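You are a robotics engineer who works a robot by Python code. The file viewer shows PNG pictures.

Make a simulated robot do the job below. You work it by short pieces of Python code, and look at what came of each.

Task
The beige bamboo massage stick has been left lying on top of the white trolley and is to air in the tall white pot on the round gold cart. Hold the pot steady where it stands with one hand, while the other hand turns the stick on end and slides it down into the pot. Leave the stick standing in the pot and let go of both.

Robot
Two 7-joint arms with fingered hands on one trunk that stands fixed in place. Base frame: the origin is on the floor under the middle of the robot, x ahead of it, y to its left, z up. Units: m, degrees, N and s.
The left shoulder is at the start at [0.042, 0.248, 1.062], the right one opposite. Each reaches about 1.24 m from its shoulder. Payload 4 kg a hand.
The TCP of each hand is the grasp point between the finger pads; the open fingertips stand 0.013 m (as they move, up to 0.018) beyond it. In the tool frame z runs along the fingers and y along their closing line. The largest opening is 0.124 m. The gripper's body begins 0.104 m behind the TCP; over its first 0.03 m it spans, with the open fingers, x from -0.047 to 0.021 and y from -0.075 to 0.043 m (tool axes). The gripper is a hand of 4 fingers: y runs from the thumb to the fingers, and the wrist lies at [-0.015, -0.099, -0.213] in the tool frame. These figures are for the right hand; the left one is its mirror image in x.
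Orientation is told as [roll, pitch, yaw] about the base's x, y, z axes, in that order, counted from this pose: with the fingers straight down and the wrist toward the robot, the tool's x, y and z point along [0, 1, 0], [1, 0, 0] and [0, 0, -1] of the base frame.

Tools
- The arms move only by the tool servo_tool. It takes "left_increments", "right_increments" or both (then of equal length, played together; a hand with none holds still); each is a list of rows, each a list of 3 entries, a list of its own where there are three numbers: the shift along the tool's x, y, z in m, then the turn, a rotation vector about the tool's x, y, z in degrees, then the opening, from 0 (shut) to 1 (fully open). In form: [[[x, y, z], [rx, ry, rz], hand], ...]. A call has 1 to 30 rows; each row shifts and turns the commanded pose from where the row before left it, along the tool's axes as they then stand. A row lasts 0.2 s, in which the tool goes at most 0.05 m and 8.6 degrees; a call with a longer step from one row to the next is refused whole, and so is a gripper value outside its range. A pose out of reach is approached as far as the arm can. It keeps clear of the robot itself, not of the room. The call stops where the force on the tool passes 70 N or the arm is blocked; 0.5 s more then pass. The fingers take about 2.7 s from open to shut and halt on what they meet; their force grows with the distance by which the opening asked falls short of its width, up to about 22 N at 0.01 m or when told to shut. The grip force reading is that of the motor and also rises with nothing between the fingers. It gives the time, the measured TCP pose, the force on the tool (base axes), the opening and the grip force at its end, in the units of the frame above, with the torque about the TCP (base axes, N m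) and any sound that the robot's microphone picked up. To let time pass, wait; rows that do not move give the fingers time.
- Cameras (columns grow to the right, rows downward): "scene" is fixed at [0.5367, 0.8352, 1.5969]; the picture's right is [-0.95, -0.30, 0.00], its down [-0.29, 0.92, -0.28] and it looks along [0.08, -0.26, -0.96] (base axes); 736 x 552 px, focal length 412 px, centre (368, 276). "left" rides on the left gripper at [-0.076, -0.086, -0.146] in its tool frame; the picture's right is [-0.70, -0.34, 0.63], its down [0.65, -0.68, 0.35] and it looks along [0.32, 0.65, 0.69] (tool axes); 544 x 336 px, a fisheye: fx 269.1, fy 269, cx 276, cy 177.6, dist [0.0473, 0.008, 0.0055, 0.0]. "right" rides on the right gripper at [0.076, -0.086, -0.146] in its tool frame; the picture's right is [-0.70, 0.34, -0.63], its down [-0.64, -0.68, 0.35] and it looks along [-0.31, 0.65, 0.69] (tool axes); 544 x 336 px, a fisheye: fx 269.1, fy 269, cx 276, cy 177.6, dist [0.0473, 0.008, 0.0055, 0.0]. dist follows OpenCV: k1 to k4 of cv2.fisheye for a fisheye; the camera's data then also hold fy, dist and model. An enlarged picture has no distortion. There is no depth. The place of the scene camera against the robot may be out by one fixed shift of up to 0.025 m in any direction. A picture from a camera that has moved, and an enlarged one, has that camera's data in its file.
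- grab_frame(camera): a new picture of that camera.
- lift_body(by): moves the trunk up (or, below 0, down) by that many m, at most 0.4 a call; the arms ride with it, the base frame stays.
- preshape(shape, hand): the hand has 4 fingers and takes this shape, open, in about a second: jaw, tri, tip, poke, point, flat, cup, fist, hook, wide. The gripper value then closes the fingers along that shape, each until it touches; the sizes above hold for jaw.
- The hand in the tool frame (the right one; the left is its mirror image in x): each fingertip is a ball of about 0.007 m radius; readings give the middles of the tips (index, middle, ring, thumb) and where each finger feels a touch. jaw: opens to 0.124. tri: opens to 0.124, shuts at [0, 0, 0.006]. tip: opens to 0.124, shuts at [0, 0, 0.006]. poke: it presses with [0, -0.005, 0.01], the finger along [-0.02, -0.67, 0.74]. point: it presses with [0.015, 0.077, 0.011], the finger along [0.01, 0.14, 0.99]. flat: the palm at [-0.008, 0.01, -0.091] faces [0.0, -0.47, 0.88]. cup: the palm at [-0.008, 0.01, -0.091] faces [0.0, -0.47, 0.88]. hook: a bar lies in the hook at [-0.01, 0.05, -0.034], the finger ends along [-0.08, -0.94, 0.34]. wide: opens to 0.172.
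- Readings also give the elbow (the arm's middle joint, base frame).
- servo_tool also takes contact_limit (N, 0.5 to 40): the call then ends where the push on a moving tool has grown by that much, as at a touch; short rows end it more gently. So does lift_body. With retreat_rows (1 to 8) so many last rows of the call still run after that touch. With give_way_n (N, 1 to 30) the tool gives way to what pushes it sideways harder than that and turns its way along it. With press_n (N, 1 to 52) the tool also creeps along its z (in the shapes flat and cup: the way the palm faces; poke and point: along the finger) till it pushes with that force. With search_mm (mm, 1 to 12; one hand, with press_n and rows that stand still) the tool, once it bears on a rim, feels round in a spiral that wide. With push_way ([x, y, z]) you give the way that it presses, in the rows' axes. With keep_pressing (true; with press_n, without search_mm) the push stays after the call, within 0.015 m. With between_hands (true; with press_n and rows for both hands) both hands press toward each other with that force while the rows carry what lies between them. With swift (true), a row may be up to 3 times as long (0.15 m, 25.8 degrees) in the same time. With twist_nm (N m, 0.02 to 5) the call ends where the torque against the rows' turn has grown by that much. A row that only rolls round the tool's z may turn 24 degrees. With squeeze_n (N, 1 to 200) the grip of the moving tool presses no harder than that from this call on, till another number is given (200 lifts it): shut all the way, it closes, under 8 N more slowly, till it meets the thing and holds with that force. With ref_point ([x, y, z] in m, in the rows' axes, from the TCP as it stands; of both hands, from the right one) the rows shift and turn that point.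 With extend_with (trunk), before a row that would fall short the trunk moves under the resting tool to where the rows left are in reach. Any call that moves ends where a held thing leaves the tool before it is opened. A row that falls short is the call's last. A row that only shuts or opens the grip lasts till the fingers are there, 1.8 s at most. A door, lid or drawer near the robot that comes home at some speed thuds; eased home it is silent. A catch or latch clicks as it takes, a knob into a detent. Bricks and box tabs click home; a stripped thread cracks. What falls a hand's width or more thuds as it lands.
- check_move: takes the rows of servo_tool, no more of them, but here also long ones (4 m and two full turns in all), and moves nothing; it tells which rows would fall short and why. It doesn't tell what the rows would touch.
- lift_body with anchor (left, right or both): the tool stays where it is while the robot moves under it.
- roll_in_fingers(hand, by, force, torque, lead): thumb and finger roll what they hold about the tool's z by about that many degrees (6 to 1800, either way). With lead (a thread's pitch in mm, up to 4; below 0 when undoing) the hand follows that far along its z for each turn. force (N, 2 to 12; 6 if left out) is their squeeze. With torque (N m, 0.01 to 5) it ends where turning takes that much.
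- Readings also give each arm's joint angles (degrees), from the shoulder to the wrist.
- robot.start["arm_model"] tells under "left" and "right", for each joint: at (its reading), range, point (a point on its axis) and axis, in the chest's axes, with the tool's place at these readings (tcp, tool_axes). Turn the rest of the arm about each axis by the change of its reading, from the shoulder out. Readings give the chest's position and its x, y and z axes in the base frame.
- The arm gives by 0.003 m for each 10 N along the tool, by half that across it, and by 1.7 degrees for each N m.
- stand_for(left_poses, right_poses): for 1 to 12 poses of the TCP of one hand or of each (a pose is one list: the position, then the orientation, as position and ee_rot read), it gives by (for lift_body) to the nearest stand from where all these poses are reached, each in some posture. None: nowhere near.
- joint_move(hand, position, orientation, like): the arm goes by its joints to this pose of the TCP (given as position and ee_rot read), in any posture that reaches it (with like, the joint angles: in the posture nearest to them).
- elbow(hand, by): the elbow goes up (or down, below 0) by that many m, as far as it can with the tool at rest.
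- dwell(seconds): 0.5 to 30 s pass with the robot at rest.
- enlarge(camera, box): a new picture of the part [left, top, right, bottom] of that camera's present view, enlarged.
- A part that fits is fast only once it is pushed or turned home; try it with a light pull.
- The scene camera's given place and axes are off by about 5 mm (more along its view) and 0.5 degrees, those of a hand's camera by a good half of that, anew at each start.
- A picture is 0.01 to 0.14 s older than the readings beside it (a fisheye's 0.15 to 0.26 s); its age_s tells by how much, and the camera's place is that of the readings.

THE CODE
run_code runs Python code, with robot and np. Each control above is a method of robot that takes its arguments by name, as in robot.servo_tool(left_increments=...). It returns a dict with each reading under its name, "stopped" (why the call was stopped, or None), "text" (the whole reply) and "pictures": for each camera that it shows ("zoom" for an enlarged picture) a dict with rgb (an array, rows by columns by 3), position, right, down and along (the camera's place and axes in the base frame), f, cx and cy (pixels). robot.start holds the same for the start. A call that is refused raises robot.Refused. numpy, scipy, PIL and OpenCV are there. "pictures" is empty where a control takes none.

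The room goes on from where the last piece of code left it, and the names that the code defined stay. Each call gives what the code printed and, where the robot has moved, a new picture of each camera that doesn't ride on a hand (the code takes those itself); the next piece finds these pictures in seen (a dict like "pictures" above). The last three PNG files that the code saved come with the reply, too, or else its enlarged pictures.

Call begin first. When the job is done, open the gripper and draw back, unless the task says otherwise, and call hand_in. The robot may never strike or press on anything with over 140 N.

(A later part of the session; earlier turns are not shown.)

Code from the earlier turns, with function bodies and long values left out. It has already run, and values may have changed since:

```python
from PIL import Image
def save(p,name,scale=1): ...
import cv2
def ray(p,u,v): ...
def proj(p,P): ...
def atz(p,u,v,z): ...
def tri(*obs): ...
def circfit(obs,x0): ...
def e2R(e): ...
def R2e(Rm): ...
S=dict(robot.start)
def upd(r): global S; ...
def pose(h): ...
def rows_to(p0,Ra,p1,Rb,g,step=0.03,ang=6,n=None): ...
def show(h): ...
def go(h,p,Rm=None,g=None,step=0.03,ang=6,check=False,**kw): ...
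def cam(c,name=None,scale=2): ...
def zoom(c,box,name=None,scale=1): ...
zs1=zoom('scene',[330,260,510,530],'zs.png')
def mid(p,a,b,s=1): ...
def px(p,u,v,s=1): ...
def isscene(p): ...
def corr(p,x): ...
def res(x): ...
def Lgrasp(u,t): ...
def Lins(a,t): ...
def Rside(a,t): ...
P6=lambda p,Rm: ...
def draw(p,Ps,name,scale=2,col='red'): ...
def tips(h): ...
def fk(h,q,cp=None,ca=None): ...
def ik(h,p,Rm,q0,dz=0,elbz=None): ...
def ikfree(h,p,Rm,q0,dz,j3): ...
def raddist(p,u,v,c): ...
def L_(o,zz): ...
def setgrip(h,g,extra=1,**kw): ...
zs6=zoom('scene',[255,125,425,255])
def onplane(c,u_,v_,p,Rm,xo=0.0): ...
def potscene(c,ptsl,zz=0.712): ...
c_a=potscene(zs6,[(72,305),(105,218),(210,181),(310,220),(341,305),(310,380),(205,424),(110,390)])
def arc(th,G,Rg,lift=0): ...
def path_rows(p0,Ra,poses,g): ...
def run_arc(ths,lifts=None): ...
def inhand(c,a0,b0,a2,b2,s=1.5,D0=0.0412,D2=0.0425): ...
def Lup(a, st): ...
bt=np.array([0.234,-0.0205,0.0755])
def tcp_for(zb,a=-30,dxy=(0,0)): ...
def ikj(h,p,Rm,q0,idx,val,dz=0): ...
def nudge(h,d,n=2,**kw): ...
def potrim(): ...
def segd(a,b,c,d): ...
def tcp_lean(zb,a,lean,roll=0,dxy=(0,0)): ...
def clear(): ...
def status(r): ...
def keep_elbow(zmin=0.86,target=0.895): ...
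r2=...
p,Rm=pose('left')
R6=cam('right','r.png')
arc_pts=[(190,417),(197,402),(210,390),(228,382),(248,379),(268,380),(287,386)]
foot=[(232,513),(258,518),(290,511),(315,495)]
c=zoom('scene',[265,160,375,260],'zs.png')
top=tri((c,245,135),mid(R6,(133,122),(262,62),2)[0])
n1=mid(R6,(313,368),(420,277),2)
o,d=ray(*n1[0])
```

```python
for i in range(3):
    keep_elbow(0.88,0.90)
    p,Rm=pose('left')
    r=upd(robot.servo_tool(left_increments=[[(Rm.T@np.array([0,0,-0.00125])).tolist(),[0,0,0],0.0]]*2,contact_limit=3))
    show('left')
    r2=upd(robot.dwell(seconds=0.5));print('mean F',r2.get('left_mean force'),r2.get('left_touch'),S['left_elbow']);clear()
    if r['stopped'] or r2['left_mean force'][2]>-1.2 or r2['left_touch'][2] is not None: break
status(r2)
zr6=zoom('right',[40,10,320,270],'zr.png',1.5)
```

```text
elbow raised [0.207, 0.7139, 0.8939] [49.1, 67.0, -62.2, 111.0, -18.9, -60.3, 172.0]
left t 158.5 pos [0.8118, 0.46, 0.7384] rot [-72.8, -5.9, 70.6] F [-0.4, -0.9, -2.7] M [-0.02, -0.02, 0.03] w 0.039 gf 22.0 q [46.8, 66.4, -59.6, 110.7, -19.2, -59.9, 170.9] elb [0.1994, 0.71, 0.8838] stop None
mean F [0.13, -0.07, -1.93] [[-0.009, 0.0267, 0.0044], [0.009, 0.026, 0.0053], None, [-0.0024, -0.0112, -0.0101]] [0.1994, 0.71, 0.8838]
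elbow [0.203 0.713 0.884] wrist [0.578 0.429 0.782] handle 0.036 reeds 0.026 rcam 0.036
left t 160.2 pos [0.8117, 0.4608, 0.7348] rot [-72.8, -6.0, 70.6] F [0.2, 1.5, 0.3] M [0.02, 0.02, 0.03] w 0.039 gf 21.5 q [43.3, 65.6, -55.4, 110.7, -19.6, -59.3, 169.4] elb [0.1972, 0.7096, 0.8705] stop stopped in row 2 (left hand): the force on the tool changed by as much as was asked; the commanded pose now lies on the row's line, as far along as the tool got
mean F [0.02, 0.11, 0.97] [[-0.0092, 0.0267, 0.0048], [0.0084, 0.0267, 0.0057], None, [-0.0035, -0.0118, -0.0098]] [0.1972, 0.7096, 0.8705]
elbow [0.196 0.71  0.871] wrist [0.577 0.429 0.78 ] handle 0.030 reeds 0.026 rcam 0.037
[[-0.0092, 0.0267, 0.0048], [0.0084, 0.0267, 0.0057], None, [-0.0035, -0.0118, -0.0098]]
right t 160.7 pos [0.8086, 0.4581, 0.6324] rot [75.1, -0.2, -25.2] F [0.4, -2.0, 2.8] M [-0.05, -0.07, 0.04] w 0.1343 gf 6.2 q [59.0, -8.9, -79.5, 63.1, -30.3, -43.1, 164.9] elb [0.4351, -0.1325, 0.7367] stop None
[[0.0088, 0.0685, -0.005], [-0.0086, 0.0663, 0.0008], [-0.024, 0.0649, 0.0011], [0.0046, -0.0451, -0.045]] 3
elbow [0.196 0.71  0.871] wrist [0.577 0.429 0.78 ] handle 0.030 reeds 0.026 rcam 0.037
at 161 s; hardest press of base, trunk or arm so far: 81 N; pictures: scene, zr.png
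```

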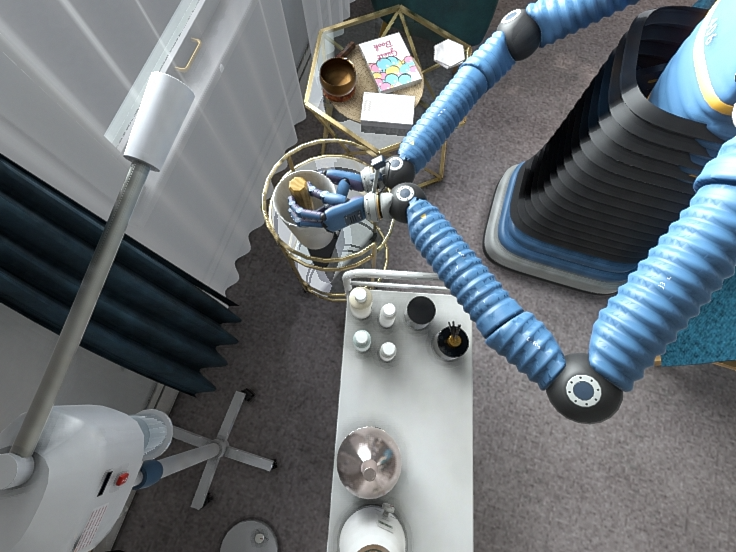

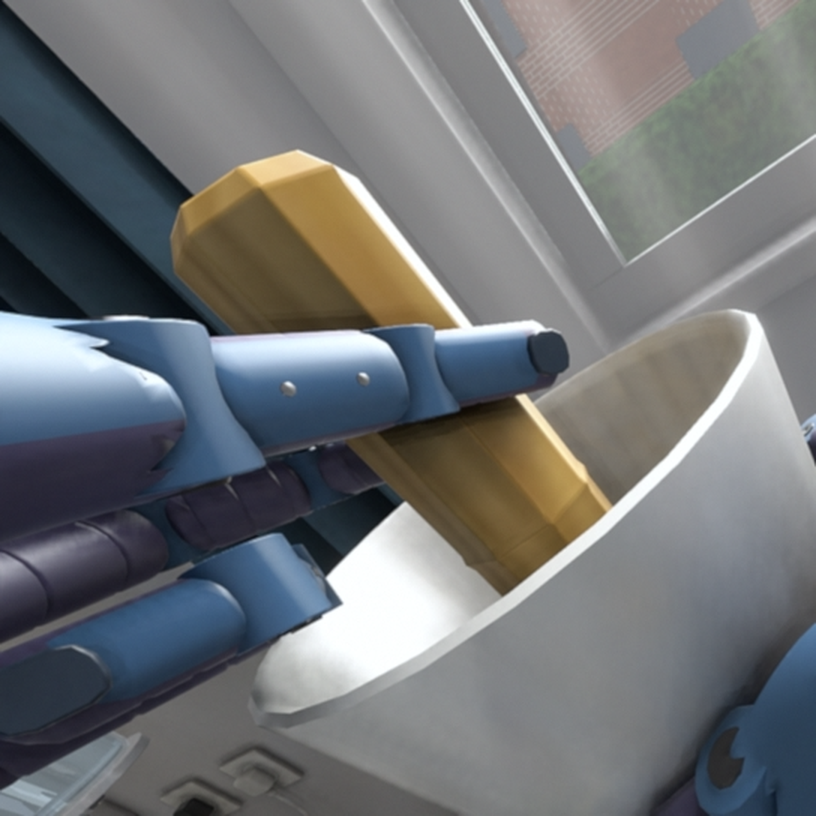

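```python
keep_elbow(0.885,0.895);show('left')
r=upd(robot.dwell(seconds=0.5));print(r.get('left_mean force'))
r=setgrip('left',0.37,extra=0);clear()
zr6=zoom('right',[40,10,320,270],'zr0.png',1.2)
if S['left_elbow'][2]>0.87:
    r=setgrip('left',0.6,extra=0);clear()
r=upd(robot.dwell(seconds=1.0));status(r);show('left')
zr6=zoom('right',[40,10,320,270],'zr.png',1.5)
c=zoom('scene',[265,160,375,260],'zs.png')
```

```text
elbow raised [0.201, 0.7082, 0.8811] [45.6, 66.2, -58.3, 110.7, -19.5, -59.7, 170.6]
left t 161.2 pos [0.8119, 0.4608, 0.7347] rot [-72.8, -6.0, 70.6] F [-0.4, -0.4, 0.1] M [-0.02, 0.0, 0.0] w 0.0389 gf 22.3 q [45.6, 66.2, -58.3, 110.7, -19.5, -59.7, 170.6] elb [0.201, 0.7082, 0.8811] stop None
[-0.37, -0.11, 0.55]
left t 162.8 pos [0.8118, 0.4608, 0.7346] rot [-72.8, -6.0, 70.6] F [0.2, 0.3, 0.0] M [0.02, 0.02, 0.02] w 0.0462 gf 0.0 q [45.5, 66.2, -58.3, 110.7, -19.5, -59.7, 170.6] elb [0.201, 0.7082, 0.8811] stop None
[[-0.0096, 0.0351, 0.0063], [0.008, 0.0339, 0.007], [0.0236, -0.0053, -0.0801], [-0.0001, -0.027, 0.0074]] None
elbow [0.2   0.712 0.879] wrist [0.577 0.429 0.779] handle 0.032 reeds 0.025 rcam 0.037
left t 163.8 pos [0.8119, 0.4607, 0.7346] rot [-72.8, -6.0, 70.6] F [0.7, 0.2, -0.2] M [0.01, 0.0, 0.0] w 0.0739 gf 0.0 q [45.5, 66.2, -58.3, 110.7, -19.5, -59.7, 170.6] elb [0.201, 0.7082, 0.8811] stop None
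[[-0.0097, 0.0443, 0.005], [0.008, 0.0446, 0.0048], [0.0238, -0.0113, -0.0671], [0.0002, -0.0453, 0.0048]] None
elbow [0.2   0.712 0.879] wrist [0.577 0.429 0.779] handle 0.032 reeds 0.025 rcam 0.037
None
right t 164.8 pos [0.8086, 0.4581, 0.6324] rot [75.2, -0.2, -25.2] F [1.5, -1.5, 3.1] M [-0.07, -0.07, 0.01] w 0.1343 gf 5.7 q [59.0, -8.9, -79.5, 63.2, -30.3, -43.1, 164.9] elb [0.4351, -0.1325, 0.7367] stop None
[[0.0095, 0.0688, -0.0048], [-0.0085, 0.067, 0.0008], [-0.0234, 0.0648, 0.0009], [0.0052, -0.0453, -0.0444]] 3
elbow [0.2   0.712 0.879] wrist [0.577 0.429 0.779] handle 0.032 reeds 0.025 rcam 0.037
left t 164.8 pos [0.8118, 0.4607, 0.7346] rot [-72.8, -6.0, 70.6] F [0.5, -0.5, 0.3] M [-0.02, 0.03, 0.01] w 0.0739 gf 0.0 q [45.5, 66.2, -58.3, 110.7, -19.5, -59.7, 170.6] elb [0.201, 0.7082, 0.8811] stop None
at 165 s; hardest press of base, trunk or arm so far: 81 N; pictures: scene, zr0.png, zr.png, zs.png
```

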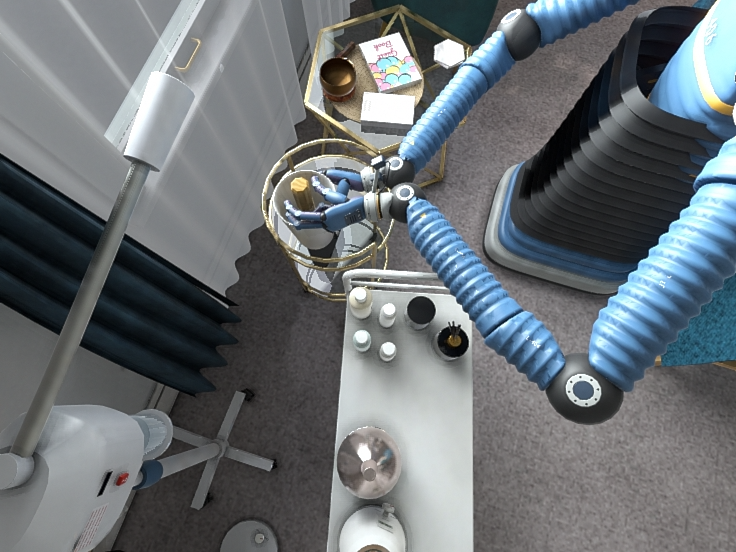

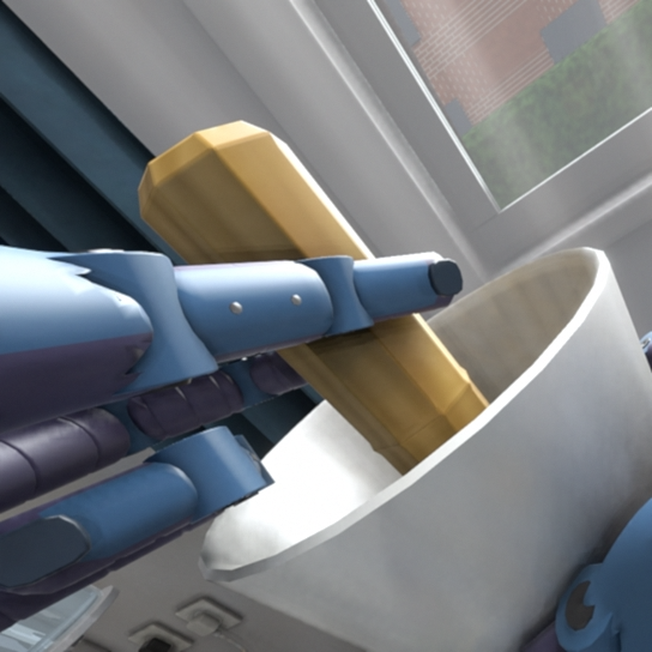

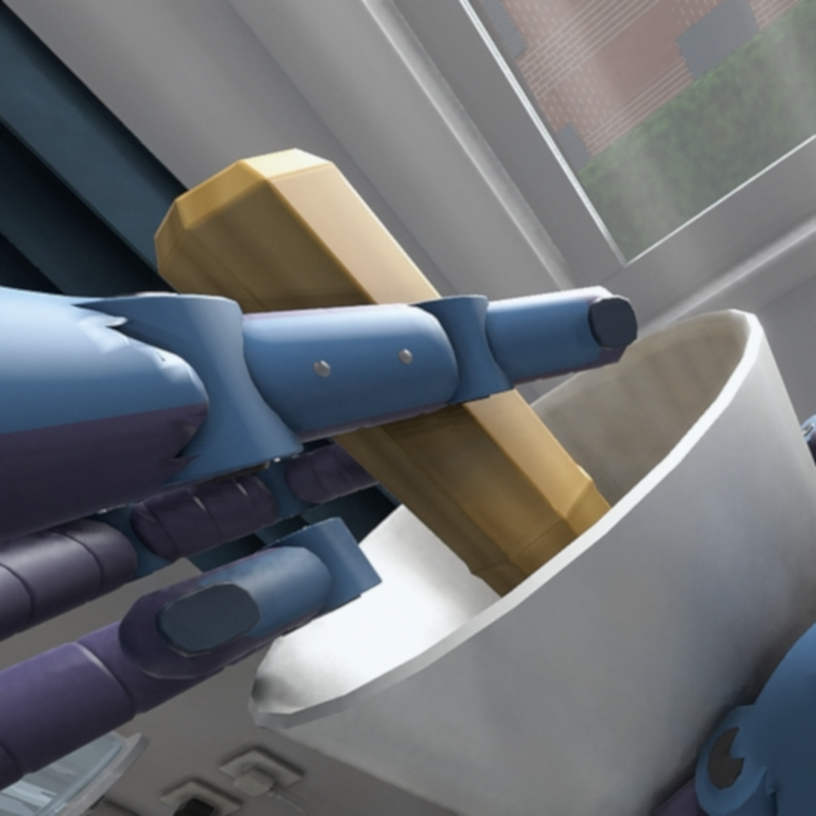

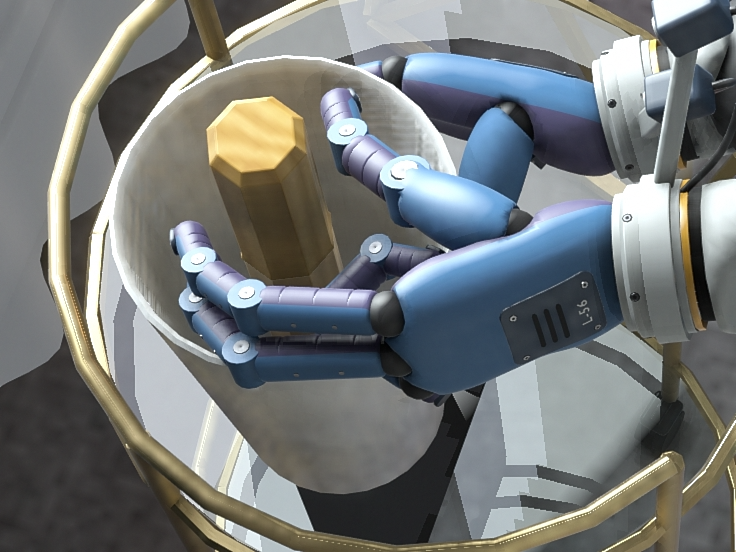

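```python
p,Rm=pose('left')
H=np.array([np.cos(np.radians(-18)),np.sin(np.radians(-18)),0])
r=go('left',p+[0,0,0.06]-0.012*H+0.002*Rm[:,1],Rm,step=0.016);clear()
p,Rm=pose('left')
r=go('left',p+[0,0,0.12]-0.03*H,Rm,step=0.03);clear()
p,Rm=pose('left')
r=go('left',[0.66,0.54,1.02],Rm,g=1.0,step=0.03);status(r)
zr6=zoom('right',[40,10,320,270],'zr.png',1.5)
c=zoom('scene',[265,160,375,260],'zs.png')
```

```text
left t 166.1 pos [0.7998, 0.4657, 0.7946] rot [-72.8, -5.9, 70.5] F [-0.3, -0.3, -0.5] M [-0.02, 0.01, -0.02] w 0.0739 gf 0.1 q [36.3, 65.8, -41.4, 115.3, -13.5, -59.5, 159.7] elb [0.1737, 0.7136, 0.8632] stop None
elbow [0.175 0.713 0.863] wrist [0.567 0.434 0.84 ] handle 0.064 reeds 0.040 rcam 0.076
left t 167.4 pos [0.7722, 0.4739, 0.9156] rot [-72.8, -5.9, 70.6] F [0.5, 1.6, -0.9] M [0.03, -0.04, 0.01] w 0.0739 gf 0.0 q [37.4, 71.0, -32.4, 123.1, -0.7, -63.6, 151.5] elb [0.1609, 0.7356, 0.91] stop None
elbow [0.16  0.734 0.911] wrist [0.539 0.441 0.96 ] handle 0.156 reeds 0.099 rcam 0.186
left t 169.7 pos [0.6601, 0.5389, 1.0186] rot [-72.8, -6.0, 70.6] F [-0.5, 0.3, -0.4] M [0.0, -0.01, 0.01] w 0.119 gf 0.0 q [38.7, 101.3, -35.5, 133.6, 8.4, -56.0, 170.5] elb [0.027, 0.764, 1.1461] stop None
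None
right t 169.7 pos [0.8089, 0.4564, 0.6307] rot [75.0, -0.2, -25.1] F [1.4, -0.7, 2.8] M [-0.09, -0.03, 0.04] w 0.1361 gf 6.3 q [58.6, -9.1, -79.3, 62.5, -30.8, -42.6, 165.2] elb [0.4345, -0.1307, 0.7404] stop None
[[0.0094, 0.0683, -0.004], [-0.0084, 0.0669, 0.0009], [-0.0236, 0.0642, 0.0016], [0.0046, -0.0451, -0.0456]] 3
elbow [0.025 0.764 1.147] wrist [0.424 0.507 1.064] handle 0.281 reeds 0.236 rcam 0.350
at 170 s; hardest press of base, trunk or arm so far: 81 N; pictures: scene, zr.png, zs.png
```

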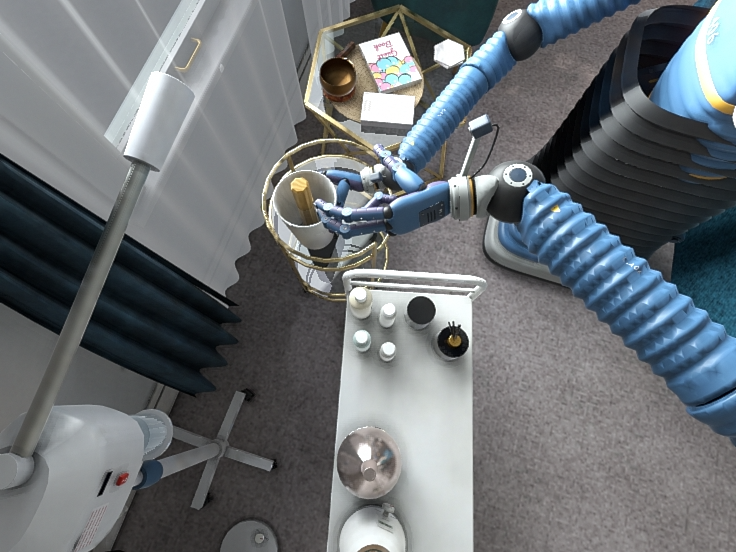

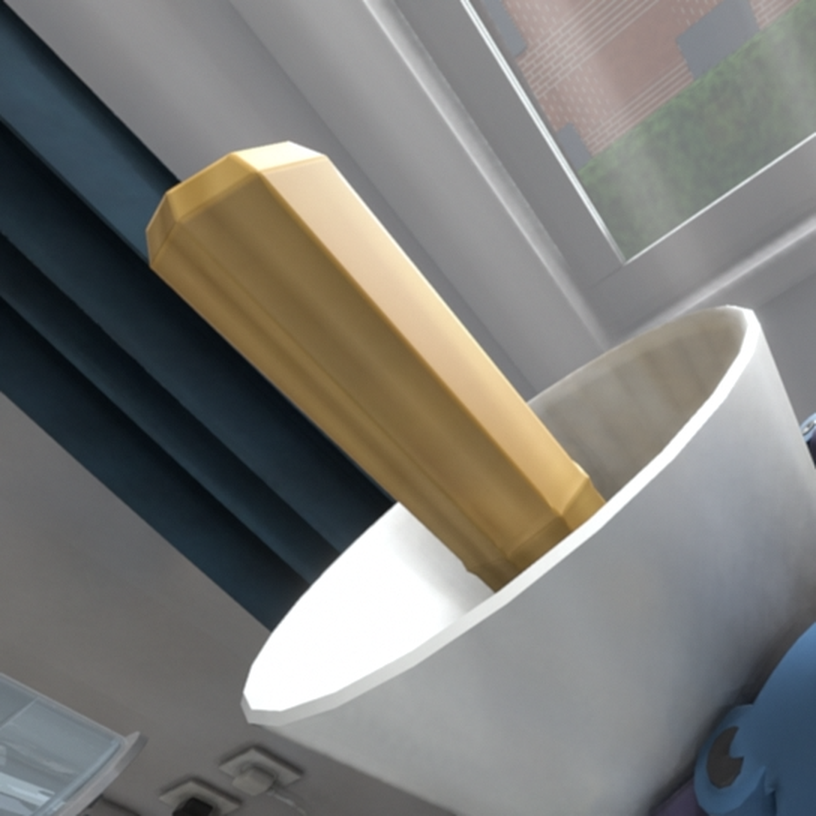

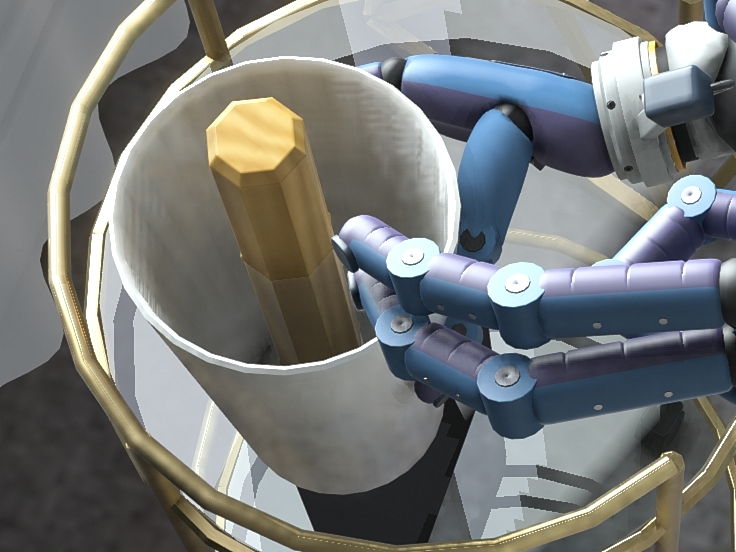

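```python
r=setgrip('right',0.80,extra=1)
r=setgrip('right',0.83,extra=1)
p,Rm=pose('right')
r=go('right',p-0.02*Rm[:,2]+0.002*Rm[:,1]+[0,0,0.002],Rm,step=0.004);print(r.get('right_touch'))
p,Rm=pose('right')
r=go('right',p-0.03*Rm[:,2]+[0,0,0.005],Rm,g=0.9,step=0.006);print(r.get('right_touch'))
p,Rm=pose('right')
r=go('right',p-0.10*Rm[:,2]+[0,0,0.03],Rm,g=1.0,step=0.02);print(r.get('right_touch'))
r=go('right',[0.68,0.22,0.80],Rm,step=0.025)
r=upd(robot.dwell(seconds=3));print(r['text'])
R7=cam('right','r.png');c=potrim()
zlb=zoom('left',[200,200,450,336],'zl.png',1.5)
```

```text
right t 170.4 pos [0.8076, 0.458, 0.6303] rot [75.1, -0.2, -25.1] F [-0.7, -1.0, 1.1] M [-0.08, -0.02, 0.04] w 0.1349 gf 0.0 q [58.5, -9.1, -79.3, 62.5, -30.8, -42.6, 165.2] elb [0.4345, -0.1307, 0.7404] stop None
[[0.0088, 0.0747, 0.0017], [-0.0081, 0.0739, 0.0017], [-0.025, 0.0705, -0.0004], [0.0014, -0.0717, -0.0009]] [[0.01, 0.0691, -0.0048], None, None, [0.0056, -0.0451, -0.0444]]
right t 171.5 pos [0.8079, 0.458, 0.6302] rot [75.1, -0.1, -25.1] F [-0.5, -0.2, 0.2] M [0.01, -0.02, 0.0] w 0.1386 gf 0.0 q [58.5, -9.1, -79.3, 62.5, -30.8, -42.6, 165.3] elb [0.4345, -0.1307, 0.7404] stop None
[[0.0095, 0.0764, 0.0001], [-0.0098, 0.076, -0.0005], [-0.0268, 0.073, -0.001], [-0.0002, -0.0743, -0.002]] [None, None, None, [0.0045, -0.0448, -0.0467]]
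right t 173.2 pos [0.8009, 0.4399, 0.6368] rot [75.1, -0.1, -25.1] F [-0.4, 0.5, 0.1] M [-0.03, -0.03, -0.04] w 0.1416 gf 0.1 q [58.7, -6.3, -79.4, 67.3, -29.1, -44.3, 163.7] elb [0.4396, -0.1551, 0.7338] stop None
None
right t 174.9 pos [0.7882, 0.4118, 0.6511] rot [75.1, -0.1, -25.2] F [-0.3, -0.9, -0.7] M [-0.02, -0.01, 0.02] w 0.1547 gf 0.0 q [58.4, -2.5, -79.4, 74.0, -27.1, -46.9, 161.5] elb [0.4408, -0.187, 0.7301] stop None
None
right t 176.6 pos [0.7466, 0.3258, 0.7067] rot [75.1, -0.1, -25.2] F [-0.1, 0.2, 0.3] M [0.04, 0.01, 0.0] w 0.171 gf 0.0 q [56.1, 8.1, -75.6, 93.5, -21.7, -53.2, 152.4] elb [0.4316, -0.2859, 0.7134] stop None
None
right t 178.4 pos [0.681, 0.2186, 0.7975] rot [75.0, -0.1, -25.2] F [0.6, 0.1, -0.5] M [0.02, 0.0, 0.01] w 0.171 gf 0.1 q [57.4, 20.3, -73.2, 115.5, -13.7, -63.0, 146.8] elb [0.4232, -0.3947, 0.7382] stop None
clock: 181.4
left_position: [0.6603, 0.5389, 1.0186]
left_ee_rot: [-72.8, -6.0, 70.6]
left_force: [-0.5, -0.2, 0.0]
left_mean force: [0.03, -0.1, -0.04]
left_moment: [0.0, -0.02, 0.0]
left_gripper_width: 0.119
left_grip_force: 0.0
left_shape: tri
left_fingertips: [[-0.0088, 0.069, 0.0045], [0.008, 0.0689, 0.0052], [0.0238, -0.0113, -0.0671], [0.0004, -0.0686, 0.0013]]
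left_joint angles: [38.9, 101.7, -35.5, 133.5, 8.7, -55.6, 170.7]
left_elbow: [0.0255, 0.7616, 1.1475]
right_position: [0.6814, 0.2184, 0.7976]
right_ee_rot: [75.1, -0.1, -25.1]
right_force: [0.0, 0.1, -0.1]
right_mean force: [0.06, 0.07, 0.04]
right_moment: [0.0, -0.01, -0.01]
right_gripper_width: 0.171
right_grip_force: 0.1
right_shape: wide
right_fingertips: [[0.0074, 0.0924, -0.0121], [-0.0084, 0.0944, -0.0117], [-0.0261, 0.0938, -0.0168], [-0.0001, -0.0912, -0.0155]]
right_joint angles: [57.3, 20.3, -73.2, 115.5, -13.7, -62.8, 146.9]
right_elbow: [0.4232, -0.3947, 0.7382]
trunk travel left (down, up): [-0.224, 0.254]
chest position: [0.007, 0.0029, 1.0637]
chest axes: [[0.9873, -0.0006, -0.1589], [0.0, 1.0, -0.0036], [0.1589, 0.0035, 0.9873]]
hardest press of base, trunk or arm so far: 81 N
stops so far: 1
at 181 s; hardest press of base, trunk or arm so far: 81 N; pictures: scene, r.png, zs.png, zl.png
```

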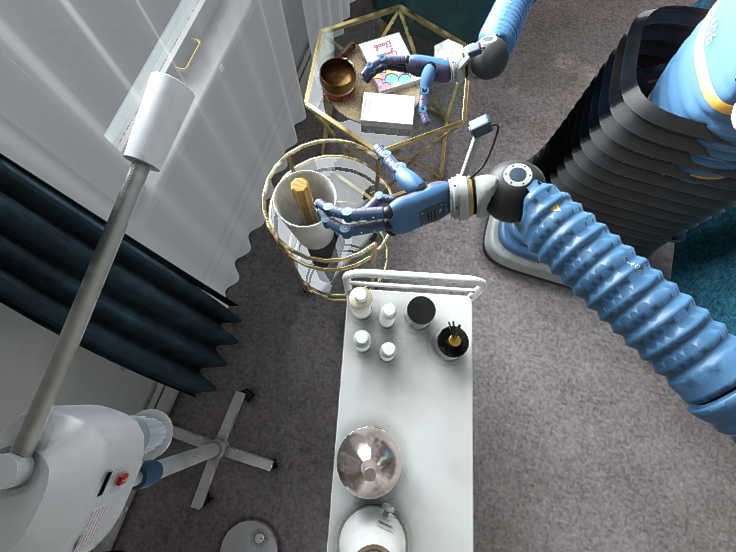

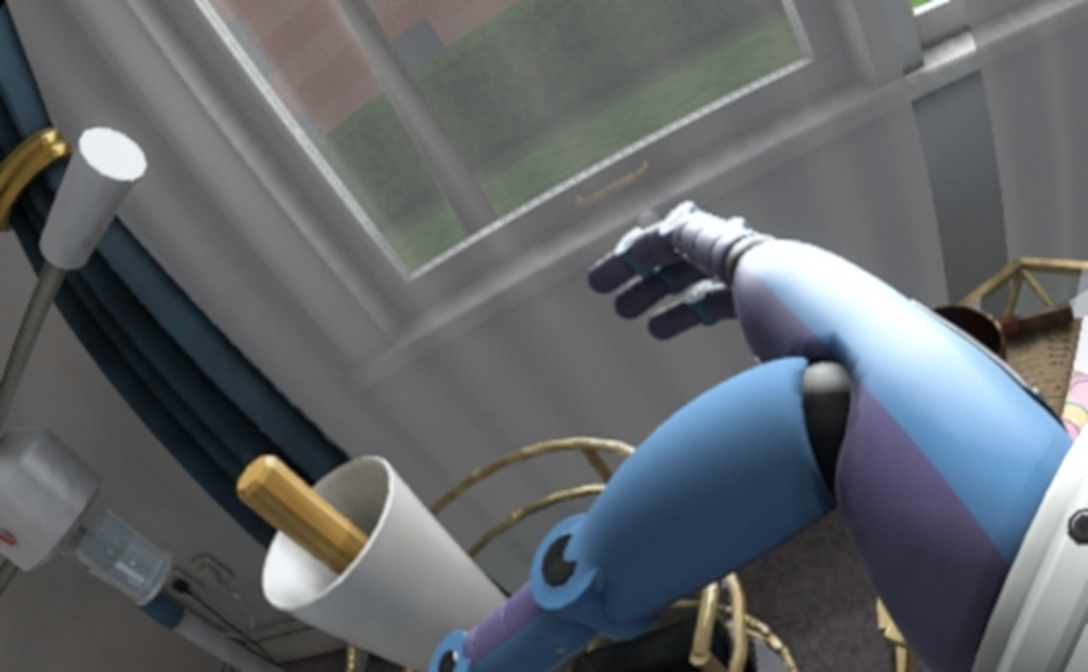

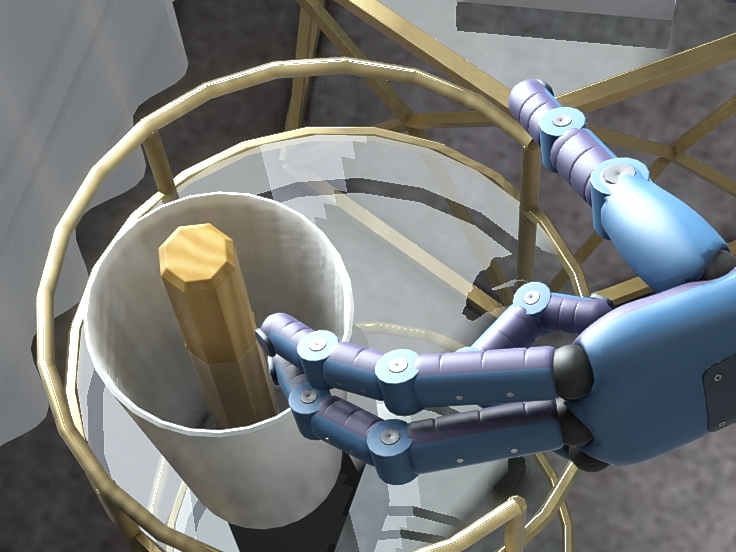

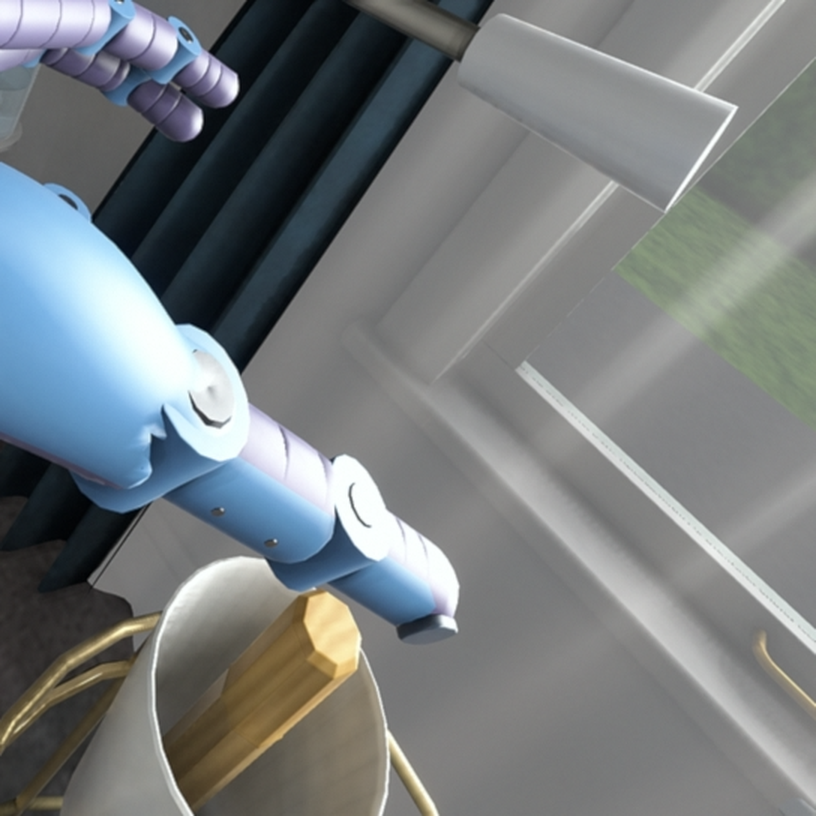

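```python
c_d=potscene(c,[(84,315),(117,228),(222,191),(322,230),(217,434),(122,400)]);print('pot shift',c_d-c_a)
zf=zoom('scene',[330,260,510,530])
a=np.asarray(zs1['rgb']).astype(np.uint8);b=np.asarray(zf['rgb']).astype(np.uint8)
Image.fromarray(np.hstack([a[:,160:540],b[:,160:540]])).save('cmp.png')
for n,(x0_,y0_,x1_,y1_) in {'diffuser':(395,125,470,210),'bottles':(220,55,325,212),'vase':(200,345,330,490)}.items():
    m=cv2.matchTemplate(b[y0_-20:y1_+20,x0_-20:x1_+20],a[y0_:y1_,x0_:x1_],cv2.TM_CCOEFF_NORMED);_,v,_,l=cv2.minMaxLoc(m)
    print(n,'shift mm',(np.array(l)-20)*950/zf['f'],round(v,2))
```

```text
pot shift [-0.0077  0.0036 -0.0006]
diffuser shift mm [ 0.     -2.2581] 0.98
bottles shift mm [ 1.1291 -2.2581] 0.98
vase shift mm [ 0.     -2.2581] 0.95
at 181 s; hardest press of base, trunk or arm so far: 81 N; pictures: cmp.png
```

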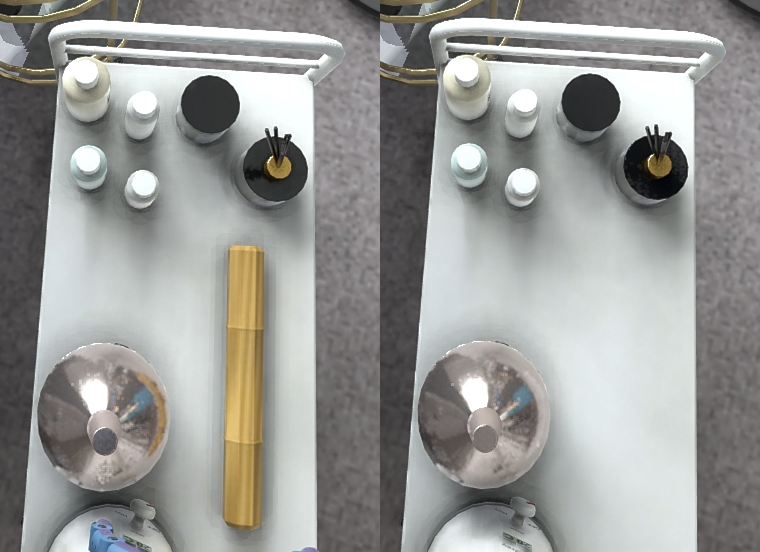

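Request:
hand_in()

```text
Handed in.
```

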